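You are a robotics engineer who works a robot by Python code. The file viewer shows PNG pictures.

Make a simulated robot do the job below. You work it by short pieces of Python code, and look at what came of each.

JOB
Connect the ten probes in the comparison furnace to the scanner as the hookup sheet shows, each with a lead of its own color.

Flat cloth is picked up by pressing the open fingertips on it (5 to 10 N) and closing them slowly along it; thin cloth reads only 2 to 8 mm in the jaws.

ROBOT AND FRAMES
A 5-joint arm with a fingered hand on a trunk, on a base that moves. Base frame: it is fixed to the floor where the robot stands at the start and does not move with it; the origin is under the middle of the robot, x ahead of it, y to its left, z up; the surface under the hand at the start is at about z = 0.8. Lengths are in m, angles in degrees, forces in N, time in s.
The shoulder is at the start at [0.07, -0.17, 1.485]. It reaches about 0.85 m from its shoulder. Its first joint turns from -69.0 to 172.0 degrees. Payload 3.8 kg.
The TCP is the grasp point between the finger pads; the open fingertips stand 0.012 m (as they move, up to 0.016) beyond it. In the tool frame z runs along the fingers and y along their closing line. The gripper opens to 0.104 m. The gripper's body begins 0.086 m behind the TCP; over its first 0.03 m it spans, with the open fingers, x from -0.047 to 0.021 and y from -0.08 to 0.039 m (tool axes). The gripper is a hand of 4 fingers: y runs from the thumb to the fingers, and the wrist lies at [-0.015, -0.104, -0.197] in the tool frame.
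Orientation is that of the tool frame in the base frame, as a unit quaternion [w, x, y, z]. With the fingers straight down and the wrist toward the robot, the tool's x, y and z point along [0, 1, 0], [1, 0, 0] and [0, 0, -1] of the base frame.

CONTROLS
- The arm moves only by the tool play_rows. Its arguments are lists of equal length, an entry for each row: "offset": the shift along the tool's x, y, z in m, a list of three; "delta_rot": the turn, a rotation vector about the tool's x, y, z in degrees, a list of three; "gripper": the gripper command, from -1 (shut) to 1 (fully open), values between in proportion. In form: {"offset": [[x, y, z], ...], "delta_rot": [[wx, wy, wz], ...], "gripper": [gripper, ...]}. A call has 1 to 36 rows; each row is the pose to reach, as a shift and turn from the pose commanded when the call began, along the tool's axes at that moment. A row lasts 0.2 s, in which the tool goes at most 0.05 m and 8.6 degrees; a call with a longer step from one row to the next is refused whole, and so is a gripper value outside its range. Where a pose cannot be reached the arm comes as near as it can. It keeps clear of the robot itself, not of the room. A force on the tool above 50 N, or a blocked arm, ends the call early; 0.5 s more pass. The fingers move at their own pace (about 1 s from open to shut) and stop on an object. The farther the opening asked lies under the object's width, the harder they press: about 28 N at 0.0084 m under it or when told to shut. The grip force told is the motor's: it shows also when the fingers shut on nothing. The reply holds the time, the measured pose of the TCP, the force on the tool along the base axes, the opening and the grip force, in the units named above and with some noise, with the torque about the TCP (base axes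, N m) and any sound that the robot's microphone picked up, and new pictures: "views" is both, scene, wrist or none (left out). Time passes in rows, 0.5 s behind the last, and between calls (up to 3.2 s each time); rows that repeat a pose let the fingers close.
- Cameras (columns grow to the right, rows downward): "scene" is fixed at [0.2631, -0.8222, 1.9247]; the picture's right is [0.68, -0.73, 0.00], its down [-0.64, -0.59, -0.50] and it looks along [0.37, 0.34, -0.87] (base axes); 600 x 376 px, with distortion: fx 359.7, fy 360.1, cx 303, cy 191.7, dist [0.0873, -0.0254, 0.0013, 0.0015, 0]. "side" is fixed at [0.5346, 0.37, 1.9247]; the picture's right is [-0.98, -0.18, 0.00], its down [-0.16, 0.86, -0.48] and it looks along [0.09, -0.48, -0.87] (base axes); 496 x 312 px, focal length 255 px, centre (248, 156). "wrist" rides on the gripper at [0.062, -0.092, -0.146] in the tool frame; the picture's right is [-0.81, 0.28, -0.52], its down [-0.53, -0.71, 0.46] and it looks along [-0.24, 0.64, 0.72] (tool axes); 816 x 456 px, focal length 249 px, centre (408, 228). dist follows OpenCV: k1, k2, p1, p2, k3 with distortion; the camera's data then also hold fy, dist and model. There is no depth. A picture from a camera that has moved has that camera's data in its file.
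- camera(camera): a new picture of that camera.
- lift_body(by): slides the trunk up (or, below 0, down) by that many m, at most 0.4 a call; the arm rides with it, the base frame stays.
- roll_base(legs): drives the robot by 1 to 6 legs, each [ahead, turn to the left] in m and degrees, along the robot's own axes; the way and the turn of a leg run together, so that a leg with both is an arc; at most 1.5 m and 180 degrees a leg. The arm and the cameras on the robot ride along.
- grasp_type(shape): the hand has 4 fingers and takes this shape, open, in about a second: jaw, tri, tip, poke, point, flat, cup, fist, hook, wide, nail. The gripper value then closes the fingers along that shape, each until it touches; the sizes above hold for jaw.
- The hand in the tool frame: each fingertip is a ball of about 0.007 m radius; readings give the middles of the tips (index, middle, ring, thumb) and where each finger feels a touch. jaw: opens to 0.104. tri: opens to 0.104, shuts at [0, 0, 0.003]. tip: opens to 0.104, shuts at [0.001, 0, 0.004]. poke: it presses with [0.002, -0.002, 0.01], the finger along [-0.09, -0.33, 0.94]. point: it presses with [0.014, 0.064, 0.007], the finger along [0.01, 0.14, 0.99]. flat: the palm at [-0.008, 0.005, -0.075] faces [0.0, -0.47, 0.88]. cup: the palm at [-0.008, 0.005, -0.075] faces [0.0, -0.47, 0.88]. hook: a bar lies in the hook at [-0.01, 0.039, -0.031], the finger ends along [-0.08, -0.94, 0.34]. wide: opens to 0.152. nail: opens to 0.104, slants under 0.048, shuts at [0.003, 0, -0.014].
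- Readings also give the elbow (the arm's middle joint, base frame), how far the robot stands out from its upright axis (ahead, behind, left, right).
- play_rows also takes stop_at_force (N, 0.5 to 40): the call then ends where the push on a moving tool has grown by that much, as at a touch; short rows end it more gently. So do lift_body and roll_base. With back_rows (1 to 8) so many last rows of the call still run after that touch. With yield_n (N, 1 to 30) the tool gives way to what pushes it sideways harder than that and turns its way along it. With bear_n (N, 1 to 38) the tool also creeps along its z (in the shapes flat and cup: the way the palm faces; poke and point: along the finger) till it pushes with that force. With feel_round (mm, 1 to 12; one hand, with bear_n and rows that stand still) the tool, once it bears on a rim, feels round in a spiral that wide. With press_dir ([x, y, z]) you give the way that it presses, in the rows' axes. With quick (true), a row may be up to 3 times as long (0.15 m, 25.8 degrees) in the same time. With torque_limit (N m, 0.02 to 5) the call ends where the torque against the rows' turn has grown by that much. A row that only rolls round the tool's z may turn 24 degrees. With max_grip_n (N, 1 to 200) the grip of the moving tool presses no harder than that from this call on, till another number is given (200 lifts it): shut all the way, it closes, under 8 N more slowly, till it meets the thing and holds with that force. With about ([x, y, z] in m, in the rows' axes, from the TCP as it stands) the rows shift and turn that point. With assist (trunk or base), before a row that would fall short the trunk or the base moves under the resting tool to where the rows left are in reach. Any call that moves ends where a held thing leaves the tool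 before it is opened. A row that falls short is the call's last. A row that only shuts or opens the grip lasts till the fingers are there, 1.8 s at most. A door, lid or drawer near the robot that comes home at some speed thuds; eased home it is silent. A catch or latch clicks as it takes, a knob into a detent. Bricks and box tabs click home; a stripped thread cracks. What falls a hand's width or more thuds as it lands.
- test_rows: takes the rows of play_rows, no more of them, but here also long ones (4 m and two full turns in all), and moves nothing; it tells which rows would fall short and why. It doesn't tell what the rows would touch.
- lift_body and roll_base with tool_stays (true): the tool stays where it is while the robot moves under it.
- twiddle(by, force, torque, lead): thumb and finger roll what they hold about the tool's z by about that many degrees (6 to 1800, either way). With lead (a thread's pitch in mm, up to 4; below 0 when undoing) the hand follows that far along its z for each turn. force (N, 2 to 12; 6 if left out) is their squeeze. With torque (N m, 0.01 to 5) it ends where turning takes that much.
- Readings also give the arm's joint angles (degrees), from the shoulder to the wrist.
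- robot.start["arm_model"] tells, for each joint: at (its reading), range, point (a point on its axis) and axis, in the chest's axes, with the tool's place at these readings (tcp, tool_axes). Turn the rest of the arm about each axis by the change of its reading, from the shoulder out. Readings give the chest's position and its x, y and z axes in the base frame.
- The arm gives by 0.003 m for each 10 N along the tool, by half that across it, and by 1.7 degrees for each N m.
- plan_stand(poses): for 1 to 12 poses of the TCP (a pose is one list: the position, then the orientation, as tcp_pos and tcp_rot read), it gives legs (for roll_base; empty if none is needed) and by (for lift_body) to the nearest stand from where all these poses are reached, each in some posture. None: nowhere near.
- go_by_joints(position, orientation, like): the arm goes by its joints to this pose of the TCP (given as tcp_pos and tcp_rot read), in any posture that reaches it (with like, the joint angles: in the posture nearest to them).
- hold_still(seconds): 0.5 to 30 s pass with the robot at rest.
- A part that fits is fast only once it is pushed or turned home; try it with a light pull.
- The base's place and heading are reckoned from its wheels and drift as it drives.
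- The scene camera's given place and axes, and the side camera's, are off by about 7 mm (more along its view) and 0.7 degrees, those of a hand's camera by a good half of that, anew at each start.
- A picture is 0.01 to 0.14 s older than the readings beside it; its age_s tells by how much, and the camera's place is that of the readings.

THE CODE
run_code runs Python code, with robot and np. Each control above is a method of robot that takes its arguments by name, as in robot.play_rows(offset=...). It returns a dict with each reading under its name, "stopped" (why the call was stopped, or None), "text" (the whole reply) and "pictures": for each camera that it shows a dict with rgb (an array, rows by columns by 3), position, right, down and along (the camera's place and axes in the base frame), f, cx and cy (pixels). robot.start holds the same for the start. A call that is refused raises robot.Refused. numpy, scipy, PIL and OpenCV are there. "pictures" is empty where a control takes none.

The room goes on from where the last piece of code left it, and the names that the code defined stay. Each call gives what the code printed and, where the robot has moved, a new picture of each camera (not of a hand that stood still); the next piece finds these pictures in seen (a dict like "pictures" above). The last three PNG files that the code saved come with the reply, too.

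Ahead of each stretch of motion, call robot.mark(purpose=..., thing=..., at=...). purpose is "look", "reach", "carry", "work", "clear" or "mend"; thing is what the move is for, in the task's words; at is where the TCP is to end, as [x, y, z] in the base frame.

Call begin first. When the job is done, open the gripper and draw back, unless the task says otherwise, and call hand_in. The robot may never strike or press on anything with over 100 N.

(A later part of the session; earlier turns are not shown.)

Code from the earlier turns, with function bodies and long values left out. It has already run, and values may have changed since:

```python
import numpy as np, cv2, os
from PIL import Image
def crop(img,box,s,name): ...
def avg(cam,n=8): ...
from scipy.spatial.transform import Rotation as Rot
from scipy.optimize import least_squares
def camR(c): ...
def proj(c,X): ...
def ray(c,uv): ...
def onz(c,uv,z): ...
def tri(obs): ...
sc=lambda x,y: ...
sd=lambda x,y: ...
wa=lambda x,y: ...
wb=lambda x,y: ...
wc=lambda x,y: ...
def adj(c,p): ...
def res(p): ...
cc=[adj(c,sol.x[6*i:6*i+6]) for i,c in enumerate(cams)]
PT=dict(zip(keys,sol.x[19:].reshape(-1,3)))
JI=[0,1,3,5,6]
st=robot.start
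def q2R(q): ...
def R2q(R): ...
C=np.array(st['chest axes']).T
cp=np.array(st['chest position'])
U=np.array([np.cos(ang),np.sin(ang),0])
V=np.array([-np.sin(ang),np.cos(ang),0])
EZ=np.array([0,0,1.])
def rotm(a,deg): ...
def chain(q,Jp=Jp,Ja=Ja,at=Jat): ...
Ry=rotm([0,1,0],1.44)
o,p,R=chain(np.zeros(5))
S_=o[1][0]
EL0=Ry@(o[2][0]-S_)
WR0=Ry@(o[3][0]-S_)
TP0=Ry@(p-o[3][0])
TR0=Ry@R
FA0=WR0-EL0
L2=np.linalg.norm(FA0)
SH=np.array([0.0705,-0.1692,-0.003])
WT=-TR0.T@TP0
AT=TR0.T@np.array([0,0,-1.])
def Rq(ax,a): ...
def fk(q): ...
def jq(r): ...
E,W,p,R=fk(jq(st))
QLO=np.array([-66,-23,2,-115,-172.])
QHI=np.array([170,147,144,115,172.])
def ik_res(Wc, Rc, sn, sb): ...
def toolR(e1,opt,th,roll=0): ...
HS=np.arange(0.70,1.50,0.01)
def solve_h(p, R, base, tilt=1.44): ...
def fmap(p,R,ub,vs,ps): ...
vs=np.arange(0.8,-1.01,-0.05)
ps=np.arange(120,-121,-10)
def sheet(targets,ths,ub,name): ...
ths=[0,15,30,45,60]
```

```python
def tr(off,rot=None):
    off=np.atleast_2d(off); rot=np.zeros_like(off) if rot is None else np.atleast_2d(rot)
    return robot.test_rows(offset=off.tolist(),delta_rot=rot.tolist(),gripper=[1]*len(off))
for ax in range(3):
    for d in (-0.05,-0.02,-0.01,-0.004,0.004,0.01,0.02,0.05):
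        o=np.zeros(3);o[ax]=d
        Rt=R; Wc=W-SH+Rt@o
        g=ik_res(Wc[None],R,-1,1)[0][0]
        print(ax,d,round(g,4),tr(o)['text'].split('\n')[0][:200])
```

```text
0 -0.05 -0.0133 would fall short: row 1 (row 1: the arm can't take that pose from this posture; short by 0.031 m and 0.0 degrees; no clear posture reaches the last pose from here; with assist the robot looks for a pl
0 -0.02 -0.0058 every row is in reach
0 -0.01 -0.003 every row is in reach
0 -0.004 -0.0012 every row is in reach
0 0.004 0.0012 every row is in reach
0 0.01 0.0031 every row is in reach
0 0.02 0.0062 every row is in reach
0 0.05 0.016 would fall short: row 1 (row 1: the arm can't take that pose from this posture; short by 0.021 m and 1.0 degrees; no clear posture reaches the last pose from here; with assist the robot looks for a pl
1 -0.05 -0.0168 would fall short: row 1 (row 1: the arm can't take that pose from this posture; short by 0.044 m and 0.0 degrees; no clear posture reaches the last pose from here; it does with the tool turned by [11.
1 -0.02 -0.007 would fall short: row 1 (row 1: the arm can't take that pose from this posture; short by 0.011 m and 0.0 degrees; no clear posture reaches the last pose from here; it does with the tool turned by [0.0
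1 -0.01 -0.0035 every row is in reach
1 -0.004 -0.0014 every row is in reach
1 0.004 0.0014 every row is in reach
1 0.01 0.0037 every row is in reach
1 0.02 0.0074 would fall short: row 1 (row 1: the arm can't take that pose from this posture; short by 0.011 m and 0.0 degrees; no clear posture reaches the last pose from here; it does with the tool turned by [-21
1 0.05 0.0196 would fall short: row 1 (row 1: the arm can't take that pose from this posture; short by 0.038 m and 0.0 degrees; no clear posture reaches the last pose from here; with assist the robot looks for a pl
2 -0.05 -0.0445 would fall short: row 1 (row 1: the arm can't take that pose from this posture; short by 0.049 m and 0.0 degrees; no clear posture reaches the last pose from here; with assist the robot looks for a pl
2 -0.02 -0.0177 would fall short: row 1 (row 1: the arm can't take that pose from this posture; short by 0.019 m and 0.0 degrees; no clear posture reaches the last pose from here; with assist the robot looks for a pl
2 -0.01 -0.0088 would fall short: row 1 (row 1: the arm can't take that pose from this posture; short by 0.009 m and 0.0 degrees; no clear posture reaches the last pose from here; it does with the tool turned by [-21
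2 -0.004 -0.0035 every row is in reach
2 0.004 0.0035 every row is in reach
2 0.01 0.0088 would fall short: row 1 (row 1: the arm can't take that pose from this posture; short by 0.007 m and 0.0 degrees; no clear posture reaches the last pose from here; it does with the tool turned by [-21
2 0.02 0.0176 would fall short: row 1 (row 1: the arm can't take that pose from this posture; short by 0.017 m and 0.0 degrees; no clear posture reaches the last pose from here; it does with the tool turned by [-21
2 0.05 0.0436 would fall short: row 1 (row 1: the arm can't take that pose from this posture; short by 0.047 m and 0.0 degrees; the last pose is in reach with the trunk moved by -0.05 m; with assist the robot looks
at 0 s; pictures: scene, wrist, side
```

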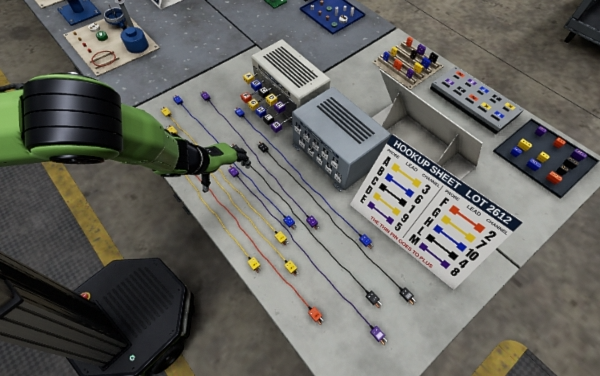

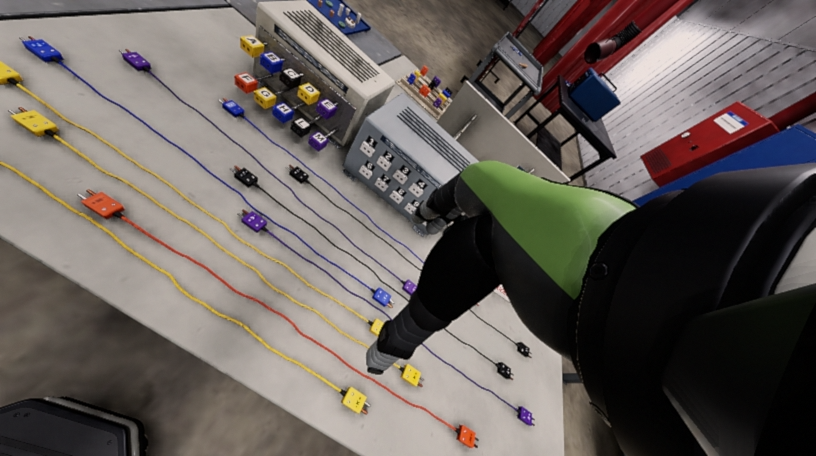

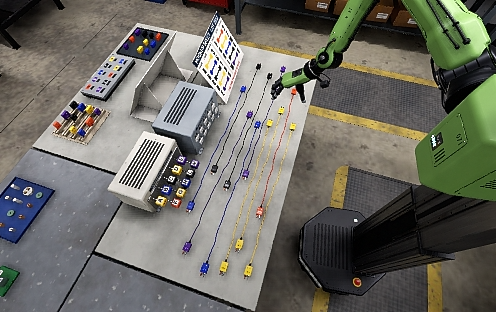

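```python
def jac(q,tip):
    # 6x5 (m/rad) at tool point tip, chest axes
    E,W,p,R=fk(q); P=p+R@tip
    R1=Rq('-y',q[0]);R2=R1@Rq('-x',q[1])
    ax=[np.array([0,-1.,0]),-R1[:,0],-R2[:,1],-R2[:,1],R@AT]; pts=[SH,SH,E,W,W]
    return np.array([np.r_[np.cross(a,P-x),a] for a,x in zip(ax,pts)]).T
def recip(q,tip):
    Uu,s,Vt=np.linalg.svd(jac(q,tip)); return Uu[:,5],s[-1]
def stands(p,R,ub,psi,tilt=1.44,step=3,tip=np.zeros(3)):
    Cb=rotm(EZ,psi)@rotm([0,1,0],tilt); Wp=p+R@WT; a=R@AT; out=[]
    b1=np.cross(a,EZ);b1/=np.linalg.norm(b1);b2=np.cross(a,b1)
    for ph in np.arange(0,360,step):
        n=b1*np.cos(np.radians(ph))+b2*np.sin(np.radians(ph)); nc=Cb.T@n
        for sb in (1,-1):
            q2=sb*np.degrees(np.arccos(nc[1])); s2=np.sin(np.radians(q2))
            q1=(np.degrees(np.arctan2(nc[0]/s2,-nc[2]/s2))+128)%360-128
            if not(QLO[0]<q1<QHI[0] and QLO[1]<q2<QHI[1]): continue
            R2=Cb@Rq('-y',q1)@Rq('-x',q2)
            q3s=np.arange(2,144.1,1.); c,s=np.cos(np.radians(q3s)),np.sin(np.radians(q3s))
            fa=np.stack([c*FA0[0]-s*FA0[2],0*c,s*FA0[0]+c*FA0[2]],-1)
            ch=Wp-(EL0+fa)@R2.T-Cb@SH
            h=ch[:,2]/Cb[2,2]; b=ch-np.outer(h,Cb[:,2]); g=b[:,0]-ub
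            for i in np.where(g[:-1]*g[1:]<0)[0]:
                t=g[i]/(g[i]-g[i+1]); q3=q3s[i]+t; hh=h[i]+t*(h[i+1]-h[i]); vb=b[i,1]+t*(b[i+1,1]-b[i,1])
                ha=np.arctan2(a@R2[:,0],-a@R2[:,2]); q4=(np.degrees(ha)-q3+180)%360-180
                hx=R2[:,0]*np.cos(ha)+R2[:,2]*np.sin(ha); x5=R@TR0[0]; q5=np.degrees(np.arctan2(-x5@n,x5@hx))
                q=np.array([q1,q2,q3,q4,q5])
                if (q>QLO+3).all() and (q<QHI-3).all() and 0.8<hh<1.49:
                    w,smin=recip(q,tip); f=Cb@w[:3];tq=Cb@w[3:]
                    El=np.array([ub,vb,0])+hh*Cb[:,2]+Cb@SH+R2@EL0
                    out.append(dict(vb=vb,h=hh,q=q,k=np.degrees(f/np.linalg.norm(tq))*0.01,ax=tq/np.linalg.norm(tq),E=El,smin=smin,ub=ub,psi=psi))
    return out
def show(nm,p,e1,opt,th,ub=0.13,psi=90,step=10):
    R=toolR(e1,opt,th); print('==',nm,opt,th)
    for s in sorted(stands(np.array(p),R,ub,psi,step=step,tip=R.T@np.array(e1)*0.03),key=lambda s:s['vb']):
        if s['E'][2]>0.88: print(f"vb {s['vb']:.2f} h {s['h']:.2f} q",s['q'].round(0),'deg/cm',s['k'].round(1),'ax',s['ax'].round(1),'E',s['E'].round(2),round(s['smin'],3))
for th in (30,45):
    show('H',(0.86,0.1,0.84),(1,0,0),'L',th)
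    show('b1L',(0.845,0.18,0.8),(0,1,0),'L',th)
    show('y2L',(0.58,0.27,0.8),(0,1,0),'L',th)
    show('8',(0.89,-0.23,0.84),(1,0,0),'R',th)
    show('b1R',(0.845,-0.56,0.8),(0,-1,0),'R',th)
    show('y2R',(0.59,-0.47,0.8),(0,-1,0),'R',th)
```

```text
== H L 30
vb -0.22 h 1.27 q [ 29.  50.  35. -94. 154.] deg/cm [-1.3 -1.5  0.7] ax [0.9 0.1 0.5] E [0.56 0.01 1.08] 0.169
== b1L L 30
vb -0.14 h 1.26 q [-49.  77.  73. -21. 164.] deg/cm [ 1.2  2.  -1.7] ax [-0.8  0.5 -0.4] E [ 0.63 -0.08  1.18] 0.102
vb -0.12 h 1.28 q [-42.  69.  68. -18. 154.] deg/cm [ 0.9  1.3 -0.7] ax [-0.7  0.6 -0.2] E [ 0.62 -0.08  1.17] 0.105
vb -0.11 h 1.32 q [-35.  62.  62. -15. 144.] deg/cm [ 0.9  0.9 -0.4] ax [-0.7  0.8 -0. ] E [ 0.6  -0.08  1.16] 0.104
vb -0.10 h 1.35 q [-26.  55.  51.  -9. 134.] deg/cm [ 0.9  0.7 -0.3] ax [-0.5  0.8  0.1] E [ 0.58 -0.06  1.16] 0.096
vb -0.07 h 1.39 q [-17.  48.  35.   2. 124.] deg/cm [ 1.2  0.5 -0.5] ax [-0.3  0.9  0.3] E [ 0.55 -0.01  1.16] 0.078
vb 0.24 h 1.29 q [163. 132.  35. -71. -56.] deg/cm [ 1.  -1.3 -1. ] ax [ 0.8 -0.3  0.4] E [0.55 0.25 1.08] 0.136
vb 0.32 h 1.13 q [154. 125.  51. -94. -46.] deg/cm [ 0.8 -1.6 -0.3] ax [ 0.8 -0.2  0.5] E [0.58 0.3  0.97] 0.171
vb 0.33 h 1.00 q [ 145.  118.   62. -109.  -36.] deg/cm [ 0.9 -1.9  0.3] ax [ 0.8 -0.1  0.6] E [0.6  0.3  0.89] 0.189
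== y2L L 30
vb -0.22 h 1.19 q [ -5.  43. 113. -84. 114.] deg/cm [ 0.9 -0.4  0.7] ax [-0.2  0.9  0.4] E [ 0.53 -0.12  0.93] 0.169
vb -0.17 h 1.21 q [-17.  48. 117. -81. 124.] deg/cm [ 0.8 -0.2  0.8] ax [-0.4  0.9  0.3] E [ 0.55 -0.12  0.98] 0.14
vb -0.14 h 1.21 q [-26.  55. 122. -79. 134.] deg/cm [0.8 0.  0.9] ax [-0.5  0.8  0.2] E [ 0.58 -0.1   1.02] 0.107
vb -0.11 h 1.21 q [-35.  62. 125. -78. 144.] deg/cm [0.7 0.2 0.9] ax [-0.6  0.8  0.1] E [ 0.6  -0.08  1.06] 0.077
vb -0.09 h 1.20 q [-42.  69. 128. -78. 154.] deg/cm [0.6 0.4 0.9] ax [-0.7  0.7 -0.1] E [ 0.62 -0.05  1.09] 0.052
vb -0.08 h 1.20 q [-49.  77. 130. -78. 164.] deg/cm [0.5 0.4 1. ] ax [-0.8  0.6 -0.1] E [ 0.63 -0.02  1.12] 0.032
== 8 R 30
vb -0.73 h 1.11 q [-58. 113.  49.  16.  96.] deg/cm [ 3.1  2.2 -2.1] ax [0.5 0.6 0.6] E [ 0.61 -0.5   1.14] 0.172
vb -0.68 h 1.16 q [-54. 104.  56.   9.  86.] deg/cm [ 4.8  3.9 -4.4] ax [0.6 0.5 0.6] E [ 0.63 -0.5   1.17] 0.18
vb -0.63 h 1.20 q [-50.  95.  60.   6.  76.] deg/cm [ 11.1  10.  -11.6] ax [-0.1  0.9  0.4] E [ 0.64 -0.49  1.19] 0.187
vb -0.59 h 1.24 q [-46.  86.  60.   6.  66.] deg/cm [ 4.7  4.3 -4.9] ax [-0.8  0.6 -0.1] E [ 0.64 -0.48  1.2 ] 0.187
vb -0.54 h 1.28 q [-42.  77.  57.   9.  56.] deg/cm [ 2.8  2.3 -2.6] ax [-0.8  0.6 -0. ] E [ 0.63 -0.47  1.2 ] 0.18
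vb -0.48 h 1.33 q [-37.  68.  49.  15.  46.] deg/cm [ 2.3  1.4 -1.9] ax [-0.7  0.7  0.1] E [ 0.61 -0.44  1.2 ] 0.171
vb -0.40 h 1.37 q [-32.  59.  34.  29.  36.] deg/cm [ 2.7  0.6 -2. ] ax [-0.3  0.8  0.5] E [ 0.59 -0.37  1.2 ] 0.16
vb -0.13 h 1.19 q [ 148.  121.   34.  -96. -144.] deg/cm [ 1.7 -1.5 -0.4] ax [0.8 0.2 0.6] E [ 0.59 -0.15  1.05] 0.182
== b1R R 30
vb -0.92 h 1.15 q [ 29.  55.  51. -94.  46.] deg/cm [-0.8 -1.6  0.3] ax [0.9 0.2 0.5] E [ 0.58 -0.71  0.99] 0.17
vb -0.92 h 1.02 q [  38.   62.   62. -109.   36.] deg/cm [-0.9 -1.9 -0.3] ax [0.8 0.  0.6] E [ 0.6  -0.71  0.9 ] 0.187
vb -0.86 h 1.30 q [ 19.  48.  34. -71.  56.] deg/cm [-1.  -1.3  1.1] ax [0.9 0.3 0.4] E [ 0.55 -0.65  1.09] 0.135
== y2R R 30
vb -0.68 h 1.33 q [ -22.   37.  102. -107.   86.] deg/cm [ 0.8 -0.5  0.8] ax [ 0.3  0.9 -0.3] E [ 0.5  -0.65  1.07] 0.18
vb -0.57 h 1.37 q [-39.  37. 103. -94.  96.] deg/cm [ 0.9 -0.1  0.8] ax [ 0.2  0.9 -0.5] E [ 0.51 -0.62  1.14] 0.176
vb -0.48 h 1.37 q [-54.  40. 106. -86. 106.] deg/cm [0.9 0.2 0.8] ax [-0.   0.8 -0.6] E [ 0.52 -0.57  1.19] 0.173
== H L 45
vb -0.20 h 1.24 q [  13.   52.   57. -101.  169.] deg/cm [-0.6 -1.5  0.7] ax [0.8 0.5 0.4] E [ 0.57 -0.03  1.03] 0.173
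== b1L L 45
vb -0.36 h 1.10 q [ -62.  113.   67.  -17. -151.] deg/cm [ 0.8  0.3 -1.1] ax [ 0.7 -0.   0.7] E [ 0.61 -0.13  1.13] 0.107
vb -0.33 h 1.11 q [ -55.  105.   72.  -20. -161.] deg/cm [ 0.8  0.6 -1.5] ax [ 0.8 -0.2  0.5] E [ 0.63 -0.14  1.13] 0.104
vb -0.26 h 1.17 q [-37.  81.  74. -21. 169.] deg/cm [ 1.7  3.4 -2.1] ax [-0.8  0.5 -0.3] E [ 0.63 -0.17  1.11] 0.1
vb -0.24 h 1.20 q [-31.  73.  71. -20. 159.] deg/cm [ 1.   1.7 -0.7] ax [-0.8  0.6 -0.1] E [ 0.62 -0.17  1.09] 0.103
vb -0.24 h 1.23 q [-24.  66.  65. -17. 149.] deg/cm [ 0.9  1.1 -0.2] ax [-0.7  0.7  0.1] E [ 0.61 -0.17  1.09] 0.105
vb -0.23 h 1.27 q [-16.  58.  57. -12. 139.] deg/cm [ 0.9  0.8 -0.1] ax [-0.6  0.8  0.2] E [ 0.59 -0.15  1.08] 0.102
vb -0.23 h 1.31 q [ -7.  52.  44.  -4. 129.] deg/cm [ 1.   0.6 -0.1] ax [-0.5  0.8  0.4] E [ 0.57 -0.12  1.09] 0.088
vb -0.19 h 1.36 q [  4.  46.  19.  13. 119.] deg/cm [ 2.1  0.7 -1.4] ax [0.1 0.6 0.8] E [ 0.54 -0.04  1.12] 0.07
vb 0.25 h 1.12 q [ 164.  122.   57. -102.  -41.] deg/cm [ 0.8 -1.7 -0.5] ax [ 0.8 -0.3  0.5] E [0.59 0.27 0.95] 0.181
== y2L L 45
vb -0.25 h 1.11 q [ -7.  52. 120. -80. 129.] deg/cm [ 0.8 -0.3  0.8] ax [-0.5  0.8  0.5] E [ 0.57 -0.15  0.9 ] 0.123
vb -0.22 h 1.12 q [-16.  58. 124. -79. 139.] deg/cm [ 0.7 -0.1  0.9] ax [-0.6  0.7  0.3] E [ 0.59 -0.14  0.94] 0.091
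vb -0.19 h 1.12 q [-24.  66. 127. -78. 149.] deg/cm [0.6 0.  0.9] ax [-0.7  0.7  0.2] E [ 0.61 -0.13  0.98] 0.064
vb -0.18 h 1.12 q [-31.  73. 129. -78. 159.] deg/cm [-0.5 -0.2 -1. ] ax [ 0.8 -0.7 -0.1] E [ 0.62 -0.11  1.02] 0.041
vb -0.17 h 1.12 q [-37.  81. 130. -78. 169.] deg/cm [-0.6 -0.1 -1.1] ax [ 0.8 -0.6 -0. ] E [ 0.63 -0.08  1.06] 0.023
vb -0.17 h 1.15 q [ -62.  113.  127.  -78. -151.] deg/cm [ 0.6 -1.  -0.1] ax [0.6 0.1 0.8] E [0.61 0.06 1.17] 0.058
vb -0.17 h 1.13 q [ -55.  105.  129.  -78. -161.] deg/cm [ 0.6 -1.  -0.2] ax [ 0.7 -0.   0.7] E [0.63 0.02 1.15] 0.037
== 8 R 45
vb -0.75 h 1.12 q [-61. 116.  58.  -7.  91.] deg/cm [ 1.4  0.7 -1.4] ax [ 0.7 -0.   0.7] E [ 0.6  -0.51  1.16] 0.121
vb -0.71 h 1.14 q [-55. 108.  65. -11.  81.] deg/cm [ 1.6  1.2 -2.1] ax [ 0.8 -0.3  0.5] E [ 0.62 -0.51  1.17] 0.125
vb -0.68 h 1.16 q [-49. 100.  69. -14.  71.] deg/cm [ 2.5  2.8 -3.7] ax [ 0.7 -0.6  0.2] E [ 0.63 -0.51  1.17] 0.124
vb -0.65 h 1.19 q [-43.  92.  70. -15.  61.] deg/cm [ 3.7  5.5 -5.5] ax [-0.2 -0.7 -0.7] E [ 0.64 -0.52  1.17] 0.124
vb -0.63 h 1.22 q [-37.  83.  70. -14.  51.] deg/cm [ 1.8  2.9 -2.1] ax [-0.8  0.1 -0.6] E [ 0.64 -0.53  1.16] 0.125
vb -0.60 h 1.25 q [-31.  75.  67. -13.  41.] deg/cm [ 1.2  1.8 -1. ] ax [-0.8  0.4 -0.4] E [ 0.63 -0.52  1.15] 0.126
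vb -0.59 h 1.29 q [-25.  67.  61.  -9.  31.] deg/cm [ 1.1  1.3 -0.6] ax [-0.8  0.6 -0.2] E [ 0.61 -0.52  1.15] 0.125
vb -0.57 h 1.33 q [-18.  60.  52.  -3.  21.] deg/cm [ 1.2  1.  -0.4] ax [-0.7  0.7  0. ] E [ 0.59 -0.5   1.15] 0.118
vb -0.54 h 1.38 q [-10.  52.  37.   8.  11.] deg/cm [ 1.6  0.8 -0.7] ax [-0.5  0.8  0.3] E [ 0.57 -0.45  1.17] 0.104
vb -0.12 h 1.17 q [ 162.  120.   52. -101. -159.] deg/cm [ 1.  -1.7 -0.4] ax [ 0.8 -0.2  0.6] E [ 0.59 -0.11  1.02] 0.182
== b1R R 45
vb -0.85 h 1.14 q [  19.   58.   57. -102.   41.] deg/cm [-0.8 -1.7  0.5] ax [0.9 0.2 0.5] E [ 0.59 -0.67  0.97] 0.18
vb -0.79 h 1.27 q [ 10.  52.  44. -84.  51.] deg/cm [-0.9 -1.3  1. ] ax [0.9 0.4 0.3] E [ 0.57 -0.63  1.06] 0.155
vb -0.61 h 1.39 q [ -1.  46.  19. -52.  61.] deg/cm [-1.8 -0.5  2.1] ax [0.9 0.2 0.4] E [ 0.54 -0.49  1.15] 0.105
== y2R R 45
vb -0.48 h 1.35 q [ -45.   37.  102. -101.   91.] deg/cm [ 0.8 -0.1  0.9] ax [ 0.2  0.8 -0.6] E [ 0.5  -0.55  1.14] 0.178
vb -0.38 h 1.34 q [-62.  38. 104. -90. 101.] deg/cm [-0.9 -0.3 -0.8] ax [-0.1 -0.7  0.7] E [ 0.51 -0.5   1.19] 0.175
at 0 s; pictures: none, as the robot has not moved
```

```python
def zoom(c,box,s,gamma=1.0,interp=cv2.INTER_CUBIC):
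    x0,y0,x1,y1=[int(v) for v in box]; img=c['f32'] if 'f32' in c else c['rgb'].astype(np.float32)
    im=cv2.resize(img[y0:y1,x0:x1],None,fx=s,fy=s,interpolation=interp)
    im=(np.clip(im/255,0,1)**gamma*255).astype(np.uint8)
    return np.ascontiguousarray(im),(lambda uv:(np.asarray(uv)-[x0,y0])*s)
def dots(im,f,c,X,col=(255,0,0),r=2):
    for uv in f(proj(c,np.atleast_2d(X))): cv2.circle(im,(int(round(uv[0]*8)),int(round(uv[1]*8))),r*8,col,-1,cv2.LINE_AA,3)
def line(im,f,c,X,col=(0,255,0),w=1):
    p=f(proj(c,np.array(X))); cv2.polylines(im,[np.round(p*8).astype(np.int32)],False,col,w,cv2.LINE_AA,3)
def save(im,n): Image.fromarray(im).save(n)
tp=np.array(st['tcp_pos']);tR=q2R(st['tcp_rot'])
for c,box,n in((cc[1],(262,45,335,110),'a.png'),(cc[0],(165,130,260,200),'b.png')):
    im,f=zoom(c,box,14,0.6)
    dots(im,f,c,tp+np.array(st['fingertips'])@tR.T,r=4); dots(im,f,c,[tp,tp+tR@WT,tp+tR@[0.062,-0.092,-0.146]],(0,255,255),4)
    for y in np.arange(-0.1,0.081,0.02): line(im,f,c,tp+np.array([[0.006,y,-0.2],[0.006,y,0]])@tR.T,(255,255,0) if abs(y)<1e-6 else (0,120,255))
    for z in np.arange(-0.2,0.01,0.02): line(im,f,c,tp+np.array([[0.006,-0.1,z],[0.006,0.08,z]])@tR.T,(0,120,255))
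    save(im,n)
# top-down rectified view of plugs
def rect(c,org,ex,ey,w,h,res):
    xs=(np.arange(int(w/res))+.5)*res-w/2; ys=(np.arange(int(h/res))+.5)*res-h/2
    X=org+xs[None,:,None]*ex+ys[:,None,None]*ey
    uv=(proj(c,X)-0.5).astype(np.float32)
    img=c['f32'] if 'f32' in c else c['rgb'].astype(np.float32)
    return np.clip(cv2.remap(img,uv[...,0],uv[...,1],cv2.INTER_CUBIC),0,255).astype(np.uint8)
def grid(im,res,step=0.01):
    im=im.copy();h,w=im.shape[:2];s=step/res
    for i in range(-20,21):
        for j in range(-20,21):
            cv2.circle(im,(int(w/2+i*s),int(h/2+j*s)),1,(0,255,0) if (i or j) else (255,0,255),-1)
    return im
save(np.hstack([grid(rect(cc[2],PT[k]+[0,0,0.006],-V,-U,0.09,0.06,0.00018),0.00018) for k in('oL','y3R','y2L')]),'c.png')
```

```text
at 0 s; pictures: a.png, b.png, c.png
```

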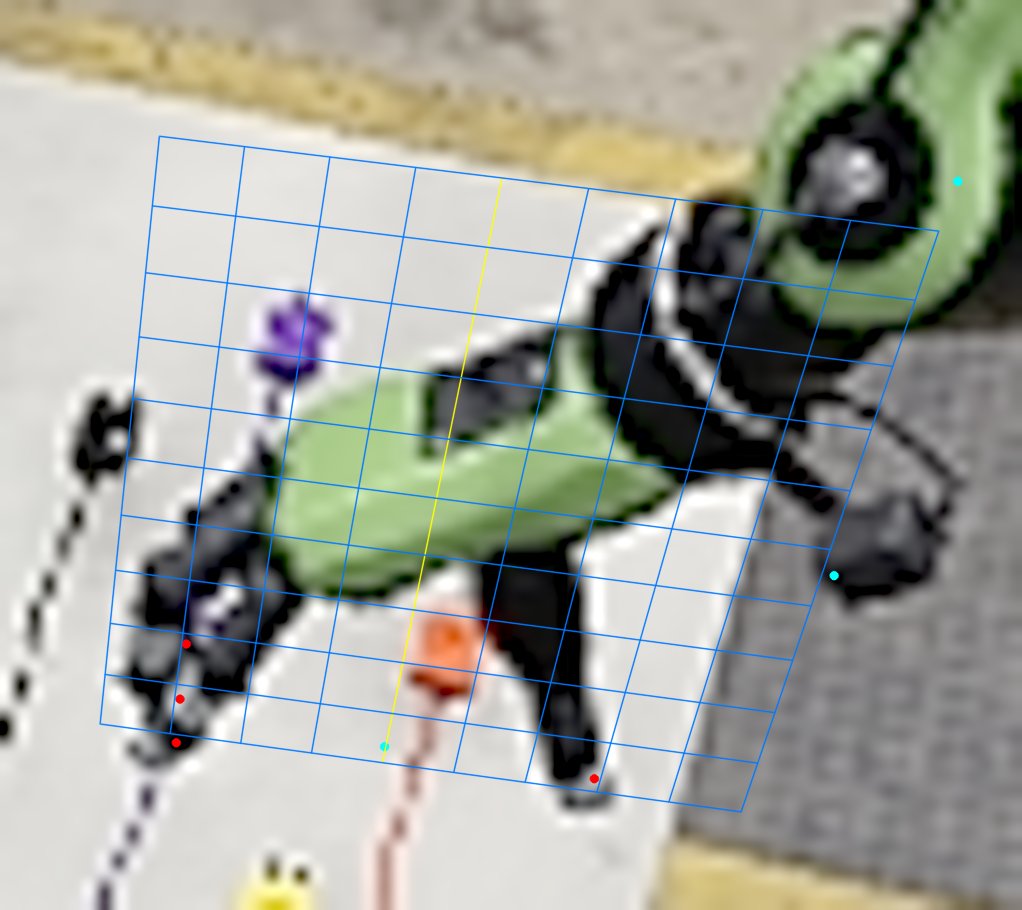

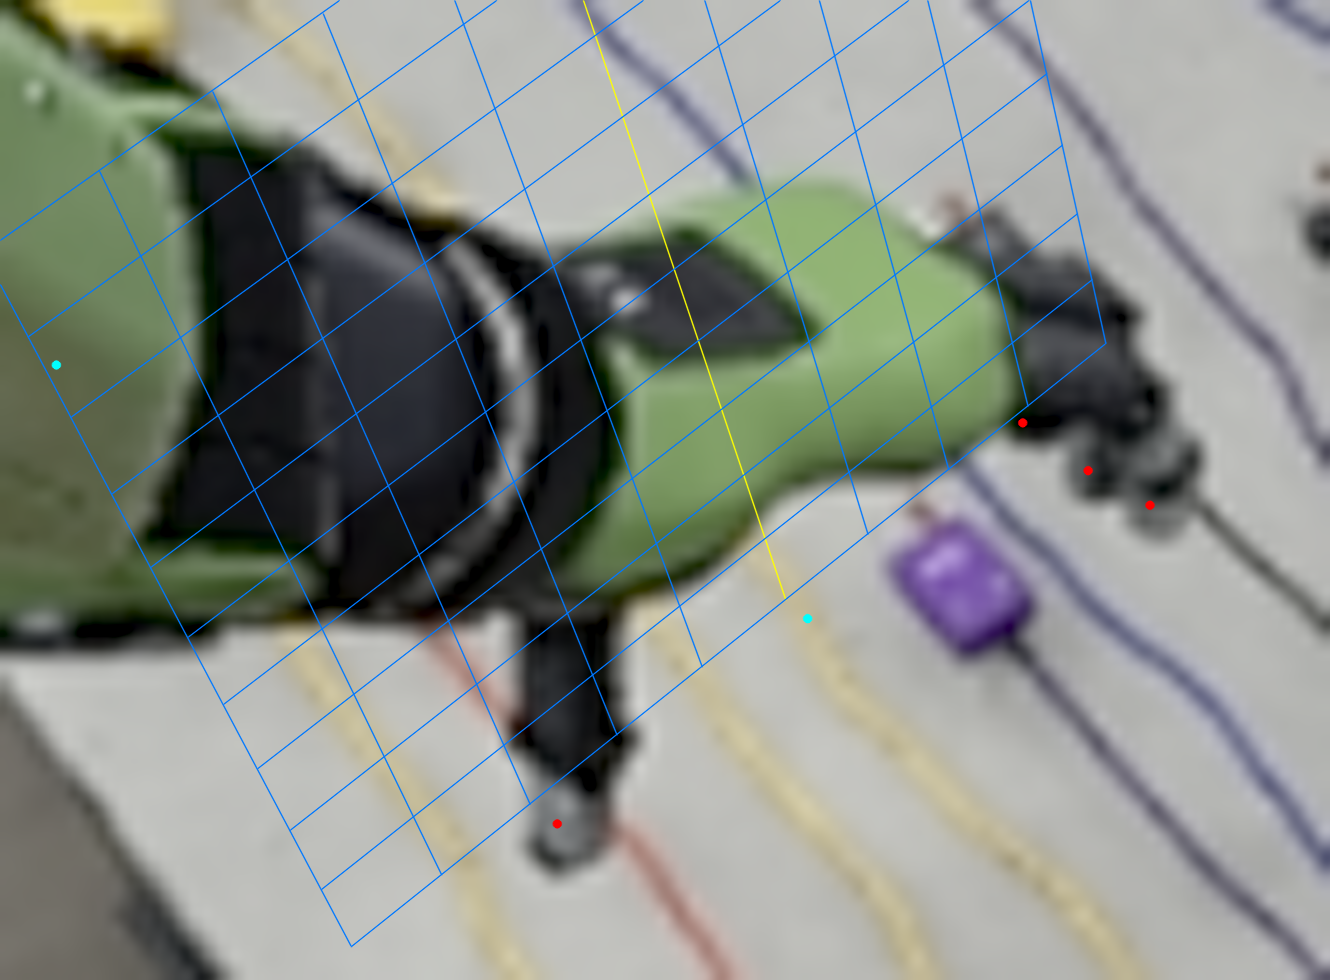

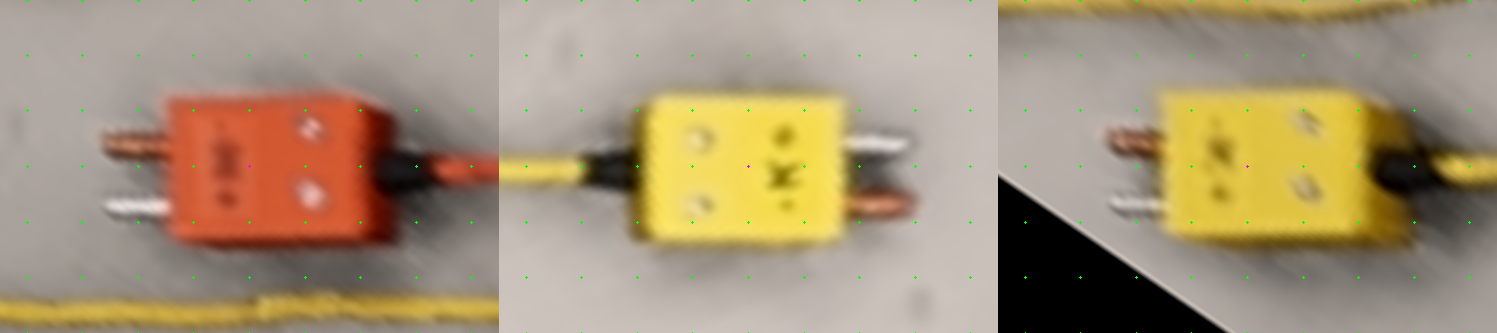

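```python
LOG=[]
def rec(r,tag=''):
    global last
    d={k:v for k,v in r.items() if k!='pictures'}; d['tag']=tag; LOG.append(d); last=d; return r
rec(st,'start')
robot.mark(purpose='reach',thing='blue lead, left plug',at=[0.85,0.07,0.80])
r=rec(robot.grasp_type(shape='tip'))
print(r['text'])
```

```text
clock: 0.9
tcp_pos: [0.5047, -0.3266, 1.1467]
tcp_rot: [-0.001, 0.706, 0.709, 0.003]
wrist_force: [-0.9, 0.8, -0.2]
ft_torque: [0.0, 0.01, 0.02]
grip_width: 0.1032
finger_force: 0.0
shape: tip
fingertips: [[0.0012, 0.0581, 0.0024], [-0.0085, -0.0031, -0.0435], [-0.0244, -0.0076, -0.0498], [0.0001, -0.0591, 0.0013]]
joint angles: [-51.2, 130.2, 0.0, 119.2, 0.0, -28.9, 130.2]
elbow: [0.2611, -0.4305, 1.5983]
trunk travel left (down, up): [-0.937, 0.003]
robot x, y, heading: [-0.0024, 0.0004, 0.0]
stands out: [0.572, 0.271, 0.309, 0.507]
chest position: [0.0365, 0.0009, 1.4881]
chest axes: [[0.9997, 0.0008, -0.0251], [-0.0008, 1.0, 0.0002], [0.0251, -0.0002, 0.9997]]
at 1 s; pictures: scene, wrist, side
```

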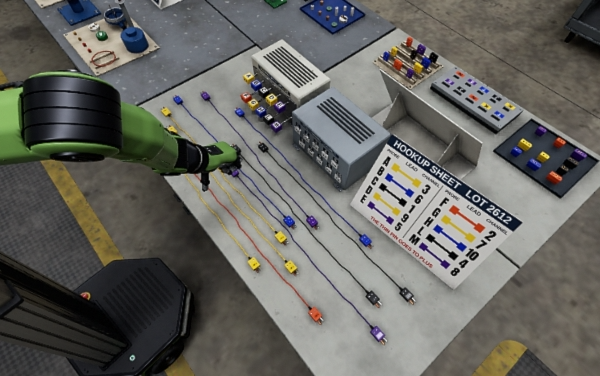

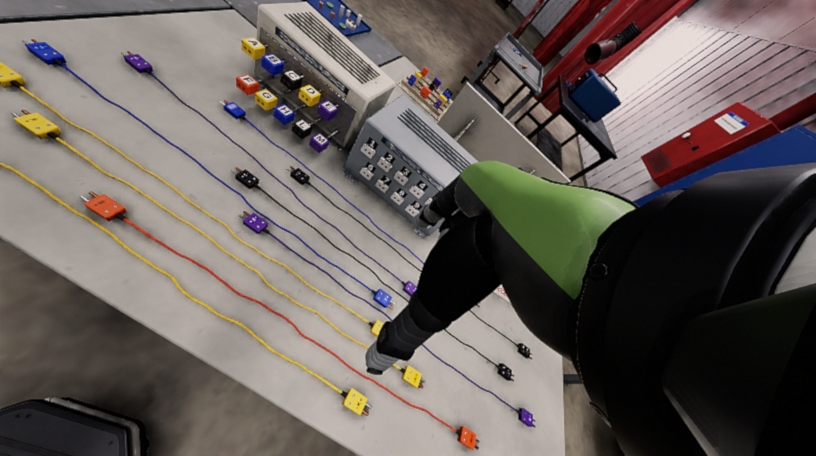

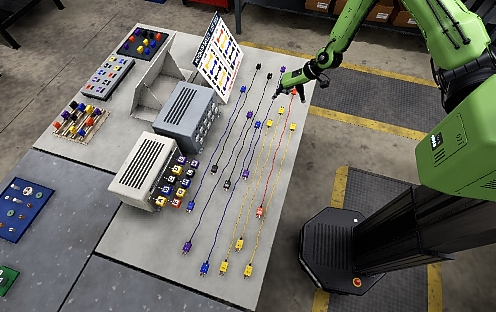

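```python
ZT=0.796
def hand_sph(w):
    yt=w/2+0.007; S=[]
    tip=np.array([yt,0.003]); mcp=np.array([0.030,-0.062]); d=np.linalg.norm(tip-mcp); l1,l2=0.042,0.040
    a=(l1*l1-l2*l2+d*d)/(2*d); hh=np.sqrt(max(l1*l1-a*a,0)); e=(tip-mcp)/d; pip=mcp+a*e+hh*np.array([e[1],-e[0]])
    S.append([0.001,*tip,0.007]); S.append([0,-yt,0.003,0.007])
    for t,r in((0.5,0.008),(1,0.009)): S.append([0.004,*(tip+(pip-tip)*t),r])
    for t,r in((0.5,0.009),(1,0.011)): S.append([0.008,*(pip+(mcp-pip)*t),r])
    for x,dz in((-0.013,0),(-0.033,-0.005)):
        S+= [[x,0.030,-0.021+dz,0.009],[x,0.030,-0.042+dz,0.009],[x,0.028,-0.064+dz,0.012],[x+0.003,0.010,-0.028+dz,0.008]]
    for t,r in((0.2,0.008),(0.4,0.010),(0.6,0.012),(0.85,0.015)): S.append([0.002,-yt+(-0.03+yt)*t-0.014*np.sin(t*np.pi),0.003-0.095*t,r])
    for x in(0.005,-0.012,-0.029):
        for t in(0.2,0.5,0.8): S.append([x,0.025-0.08*t,-0.072-0.06*t,0.018])
    S+=[[-0.015,-0.06,-0.138,0.036],[-0.015,-0.104,-0.197,0.045],[0.066,-0.102,-0.157,0.024]]
    return np.array(S)
# boxes in bench axes (umin,umax,vmin,vmax,zmin,zmax)
BOX={'table':(0.455,2,-0.94,1.5,0,ZT),'scanner':(0.916,1.12,-0.365,-0.073,0,0.968),'furnace':(0.975,1.15,-0.04,0.25,0,0.968),
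     'fl':(0.882,0.98,-0.02,0.214,0.831,0.855),'fu':(0.923,0.98,0.005,0.24,0.891,0.915)}
def clear_pts(P,r,skip=()):
    best=(9,None,None)
    for k,b in BOX.items():
        if k in skip: continue
        b=np.array(b); d=np.maximum(np.maximum(b[0::2]-P,P-b[1::2]),-1); dd=np.where((d>0).any(1),np.linalg.norm(np.maximum(d,0),axis=1),d.max(1))-r
        i=dd.argmin()
        if dd[i]<best[0]: best=(dd[i],k,i)
    # leaning sheet
    u0=0.90+(-0.427-P[:,1])*0.087; dd=((u0-P[:,0])*0.866+(P[:,2]-ZT)*0.5)
    ex=np.maximum(np.maximum(P[:,1]+0.39,-0.86-P[:,1]),0); ez=np.maximum(P[:,2]-1.07,0)
    dd=np.sqrt(np.maximum(dd,0)**2+ex**2+ez**2)-r; i=dd.argmin()
    if dd[i]<best[0]: best=(dd[i],'sheet',i)
    return best
def chest(base,h,tilt=1.44):
    Cb=rotm(EZ,base[2])@rotm([0,1,0],tilt); return np.array([base[0],base[1],0])+h*Cb[:,2],Cb
def fkw(q,ch):
    E,W,p,R=fk(q); c,Cb=ch; return c+Cb@E,c+Cb@W,c+Cb@p,Cb@R
def clearance(q,ch,w=0.036):
    E,W,p,R=fkw(q,ch); S=hand_sph(w); Sh=ch[0]+ch[1]@SH
    arm=np.array([W+(E-W)*t for t in(0.3,0.6,1)]+[E+(Sh-E)*t for t in(0.3,0.6)])
    return clear_pts(p+S[2:,:3]@R.T,S[2:,3]),clear_pts(arm,np.array([0.04,0.05,0.075,0.06,0.07]))
def show(nm,p,e1,opt,th,ub=0.13,psis=(90,),step=8,kmax=2.0):
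    R=toolR(e1,opt,th); print('==',nm,opt,th)
    for psi in psis:
      for s in sorted(stands(np.array(p),R,ub,psi,step=step,tip=R.T@np.array(e1)*0.03),key=lambda s:s['vb']):
        hc,ac=clearance(s['q'],chest((ub,s['vb'],psi),s['h']))
        if ac[0]>0.05 and np.abs(s['k']).max()<kmax and s['smin']>0.06: print(f"psi {psi} vb {s['vb']:.2f} h {s['h']:.2f} q",s['q'].round(0),'k',s['k'].round(1),'ax',s['ax'].round(1),'E',s['E'].round(2),round(s['smin'],3),f'{hc[0]:.3f}',hc[1:],f'{ac[0]:.2f}')
show('H',(0.86,0.097,0.845),(1,0,0),'L',28,psis=(30,45,60,75,90))
show('b1L',(0.825,0.178,0.805),(0,1,0),'L',28,psis=(30,45,60,75,90))
```

```text
== H L 28
psi 30 vb 0.34 h 1.16 q [  19.   46.   92. -103.  117.] k [-0.7 -1.1  0.3] ax [0.9 0.1 0.5] E [0.51 0.08 0.94] 0.175 0.016 ('fl', np.int64(0)) 0.07
psi 30 vb 0.53 h 1.37 q [ 19.  46.  31. -42. 117.] k [ 1.3  0.1 -1.2] ax [-0.9 -0.2 -0.4] E [0.51 0.28 1.15] 0.077 0.016 ('fl', np.int64(0)) 0.22
psi 45 vb 0.18 h 1.21 q [  11.   46.   92. -108.  133.] k [-0.5 -1.2  0.5] ax [0.9 0.3 0.4] E [0.54 0.01 0.98] 0.177 0.016 ('fl', np.int64(0)) 0.11
psi 60 vb 0.09 h 1.34 q [  5.  43.  70. -92. 149.] k [ 0.3  1.  -0.8] ax [-0.8 -0.5 -0.2] E [0.55 0.02 1.09] 0.152 0.016 ('fl', np.int64(0)) 0.20
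psi 75 vb -0.12 h 1.26 q [  20.   46.   64. -107.  149.] k [-0.5 -1.3  0.5] ax [0.9 0.4 0.3] E [ 0.58 -0.02  1.04] 0.168 0.016 ('fl', np.int64(0)) 0.16
psi 90 vb -0.24 h 1.23 q [  32.   52.   39. -101.  149.] k [-1.2 -1.6  0.5] ax [0.9 0.1 0.5] E [ 0.57 -0.01  1.06] 0.177 0.016 ('fl', np.int64(0)) 0.19
== b1L L 28
psi 30 vb 0.21 h 1.07 q [-42. 125. 104. -12. 165.] k [ 1.1  1.  -1.6] ax [ 0.8 -0.4  0.5] E [ 0.57 -0.05  1.18] 0.187 -0.004 ('fl', np.int64(1)) 0.20
psi 30 vb 0.60 h 1.08 q [-43.  93.  38.  54. 133.] k [ 1.9 -1.3 -0.8] ax [0.6 0.4 0.7] E [0.5  0.22 1.07] 0.197 -0.004 ('fl', np.int64(1)) 0.16
psi 30 vb 0.63 h 0.94 q [-43. 101.  15.  77. 141.] k [ 1.7 -1.7  0.1] ax [0.5 0.5 0.7] E [0.52 0.28 0.96] 0.199 -0.004 ('fl', np.int64(1)) 0.09
psi 45 vb 0.11 h 1.14 q [-48. 114. 104. -24. 165.] k [-0.7 -1.   2. ] ax [-0.8  0.5 -0.3] E [ 0.63 -0.07  1.2 ] 0.147 -0.004 ('fl', np.int64(1)) 0.20
psi 45 vb 0.56 h 1.17 q [-42.  75.  24.  57. 125.] k [ 1.7 -1.5 -0.9] ax [0.6 0.4 0.7] E [0.52 0.25 1.08] 0.195 -0.004 ('fl', np.int64(1)) 0.17
psi 45 vb 0.60 h 0.97 q [136.  93.   8. -89. -43.] k [ 1.6 -1.8 -0. ] ax [0.5 0.5 0.7] E [0.53 0.29 0.98] 0.2 -0.004 ('fl', np.int64(1)) 0.11
psi 60 vb 0.12 h 1.27 q [-41.  73.  87. -18. 133.] k [ 1.6  1.7 -1.7] ax [-0.5  0.8  0. ] E [ 0.58 -0.08  1.17] 0.147 -0.004 ('fl', np.int64(1)) 0.20
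psi 60 vb 0.15 h 1.31 q [-37.  65.  79. -11. 125.] k [ 1.4  1.  -1.1] ax [-0.4  0.9  0.2] E [ 0.56 -0.06  1.17] 0.157 -0.004 ('fl', np.int64(1)) 0.20
psi 60 vb 0.21 h 1.35 q [-34.  58.  65.   2. 117.] k [ 1.4  0.5 -1. ] ax [-0.2  0.9  0.4] E [0.54 0.   1.18] 0.159 -0.004 ('fl', np.int64(1)) 0.20
psi 60 vb 0.43 h 1.30 q [-34.  58.  18.  49. 117.] k [ 1.7 -1.3 -1.3] ax [0.7 0.4 0.7] E [0.54 0.22 1.13] 0.173 -0.004 ('fl', np.int64(1)) 0.18
psi 60 vb 0.54 h 1.09 q [141. 111.  17. -86. -51.] k [ 1.4 -1.9 -0.4] ax [0.7 0.3 0.7] E [0.55 0.3  1.01] 0.193 -0.004 ('fl', np.int64(1)) 0.14
psi 75 vb -0.39 h 1.18 q [ 49.  29.  40. -50.  69.] k [ 0.1 -1.   0.3] ax [0.4 0.6 0.7] E [ 0.54 -0.15  0.99] 0.074 -0.004 ('fl', np.int64(1)) 0.12
psi 75 vb -0.03 h 1.26 q [-45.  77.  87. -27. 149.] k [ 1.1  2.  -1.6] ax [-0.8  0.6 -0.3] E [ 0.63 -0.1   1.18] 0.107 -0.004 ('fl', np.int64(1)) 0.20
psi 75 vb -0.02 h 1.29 q [-40.  70.  83. -24. 141.] k [ 0.9  1.3 -0.8] ax [-0.7  0.7 -0.1] E [ 0.61 -0.1   1.17] 0.114 -0.004 ('fl', np.int64(1)) 0.20
psi 75 vb -0.00 h 1.31 q [-36.  63.  78. -21. 133.] k [ 0.9  0.9 -0.5] ax [-0.6  0.8  0. ] E [ 0.59 -0.09  1.17] 0.12 -0.004 ('fl', np.int64(1)) 0.19
psi 75 vb 0.01 h 1.35 q [-31.  56.  70. -16. 125.] k [ 0.9  0.7 -0.3] ax [-0.5  0.9  0.1] E [ 0.57 -0.08  1.17] 0.121 -0.004 ('fl', np.int64(1)) 0.19
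psi 75 vb 0.03 h 1.39 q [-24.  50.  59.  -8. 117.] k [ 0.9  0.5 -0.3] ax [-0.3  0.9  0.3] E [ 0.55 -0.05  1.17] 0.114 -0.004 ('fl', np.int64(1)) 0.20
psi 75 vb 0.08 h 1.43 q [-17.  44.  37.   8. 109.] k [ 1.2  0.2 -0.7] ax [-0.1  0.9  0.4] E [0.54 0.03 1.19] 0.095 -0.004 ('fl', np.int64(1)) 0.20
psi 75 vb 0.18 h 1.43 q [-17.  44.  18.  27. 109.] k [ 2.  -0.5 -1.9] ax [0.5 0.6 0.7] E [0.54 0.13 1.18] 0.102 -0.004 ('fl', np.int64(1)) 0.20
psi 75 vb 0.41 h 1.24 q [152. 127.  23. -76. -59.] k [ 1.3 -1.7 -0.9] ax [ 0.8 -0.   0.6] E [0.55 0.28 1.07] 0.161 -0.004 ('fl', np.int64(1)) 0.17
psi 75 vb 0.46 h 1.12 q [147. 120.  38. -94. -51.] k [ 1.  -1.9 -0.2] ax [ 0.8 -0.   0.6] E [0.57 0.31 0.99] 0.182 -0.004 ('fl', np.int64(1)) 0.12
psi 90 vb -0.14 h 1.27 q [-52.  78.  77. -25. 165.] k [ 1.   2.  -1.8] ax [-0.8  0.4 -0.5] E [ 0.63 -0.08  1.2 ] 0.091 -0.004 ('fl', np.int64(1)) 0.20
psi 90 vb -0.13 h 1.29 q [-47.  72.  75. -24. 157.] k [ 0.8  1.3 -0.8] ax [-0.8  0.5 -0.3] E [ 0.62 -0.08  1.19] 0.095 -0.004 ('fl', np.int64(1)) 0.20
psi 90 vb -0.12 h 1.31 q [-41.  66.  71. -22. 149.] k [ 0.7  1.  -0.4] ax [-0.7  0.7 -0.2] E [ 0.61 -0.08  1.18] 0.099 -0.004 ('fl', np.int64(1)) 0.20
psi 90 vb -0.11 h 1.33 q [-35.  60.  65. -19. 141.] k [ 0.7  0.8 -0.2] ax [-0.7  0.8 -0.1] E [ 0.59 -0.08  1.18] 0.1 -0.004 ('fl', np.int64(1)) 0.20
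psi 90 vb -0.10 h 1.36 q [-28.  55.  57. -15. 133.] k [ 0.7  0.6 -0.1] ax [-0.6  0.8  0. ] E [ 0.58 -0.07  1.17] 0.095 -0.004 ('fl', np.int64(1)) 0.20
psi 90 vb -0.10 h 1.39 q [-20.  49.  47.  -9. 125.] k [ 0.8  0.5 -0.1] ax [-0.5  0.9  0.2] E [ 0.56 -0.05  1.17] 0.083 -0.004 ('fl', np.int64(1)) 0.20
psi 90 vb -0.09 h 1.42 q [-11.  45.  31.   0. 117.] k [ 1.1  0.4 -0.4] ax [-0.3  0.9  0.3] E [ 0.54 -0.01  1.18] 0.063 -0.004 ('fl', np.int64(1)) 0.20
psi 90 vb 0.27 h 1.29 q [164. 133.  40. -75. -59.] k [ 0.7 -1.3 -0.9] ax [ 0.8 -0.4  0.3] E [0.55 0.27 1.08] 0.136 -0.004 ('fl', np.int64(1)) 0.17
psi 90 vb 0.33 h 1.17 q [156. 128.  53. -93. -51.] k [ 0.7 -1.6 -0.4] ax [ 0.8 -0.3  0.4] E [0.57 0.31 0.99] 0.165 -0.004 ('fl', np.int64(1)) 0.12
at 1 s; pictures: none, as the robot has not moved
```

```python
def ikls(p,R,ch,q0,tip=np.zeros(3),wrot=(0.02,0.02,0.02),axes=np.eye(3)):
    # joints that put tool point `tip` where the pose (p,R) has it, with the least turn
    P=p+R@tip; wr=np.array(wrot)
    def f(q):
        E,W,pp,RR=fkw(q,ch)
        return np.r_[(pp+RR@tip-P)*1000, (axes@Rot.from_matrix(RR@R.T).as_rotvec())*wr*1000]
    s=least_squares(f,np.clip(q0,QLO+0.6,QHI-0.6),bounds=(QLO+0.5,QHI-0.5),x_scale=10)
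    E,W,pp,RR=fkw(s.x,ch)
    return s.x,pp+RR@tip-P,Rot.from_matrix(RR@R.T).as_rotvec(degrees=True)
def kk(q,ch,tip):
    w,smin=recip(q,tip); f=ch[1]@w[:3];tq=ch[1]@w[3:]; n=np.linalg.norm(tq)
    return np.degrees(f/n)*0.01,tq/n,smin
for th in (22,28):
  Ri=toolR((1,0,0),'L',th);Rp=toolR((0,1,0),'L',th)
  for psi in (55,60,65,70,75,80):
    for vb in np.arange(-0.2,0.3,0.01):
        a=[s for s in solve_h(np.array([0.856,0.097,0.846]),Ri,(0.13,vb,psi)) if s[1][1]<90 and s[0]>1.1]
        b=[s for s in solve_h(np.array([0.822,0.177,0.806]),Rp,(0.13,vb,psi)) if s[1][1]<90 and s[0]>1.1]
        for x in a:
            for y in b:
                if abs(x[0]-y[0])<0.025:
                    print(th,psi,round(vb,2),round(x[0],3),round(y[0],3),x[1].round(),kk(x[1],chest((0.13,vb,psi),x[0]),Ri.T@[0.03,0,0])[0].round(1),y[1].round(),kk(y[1],chest((0.13,vb,psi),y[0]),np.zeros(3))[0].round(1))
```

```text
28 80 -0.01 1.445 1.43 [ 16.  41.  19. -62. 158.] [-1.9 -0.9  2.1] [-14.  44.  41.  -1. 111.] [ 1.   0.3 -0.3]
28 80 0.0 1.449 1.438 [ 16.  41.  16. -60. 158.] [-2.2 -0.9  2.3] [-12.  43.  36.   3. 110.] [ 1.1  0.3 -0.4]
28 80 0.01 1.453 1.443 [ 16.  41.  14. -58. 158.] [-2.5 -0.8  2.6] [-11.  42.  32.   6. 109.] [ 1.2  0.2 -0.6]
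28 80 0.02 1.456 1.446 [ 17.  41.  12. -56. 158.] [-2.8 -0.7  2.8] [-11.  42.  29.   8. 108.] [ 1.3  0.2 -0.7]
28 80 0.03 1.458 1.449 [ 17.  41.   9. -53. 158.] [-3.  -0.6  3. ] [-10.  42.  27.  11. 108.] [ 1.5  0.2 -0.9]
28 80 0.04 1.459 1.45 [ 17.  41.   7. -51. 157.] [-3.2 -0.4  3.1] [-10.  41.  24.  13. 108.] [ 1.6  0.1 -1.1]
28 80 0.05 1.46 1.451 [ 17.  42.   4. -49. 157.] [-3.2 -0.2  3. ] [-10.  41.  22.  15. 108.] [ 1.8  0.  -1.4]
at 1 s; pictures: none, as the robot has not moved
```

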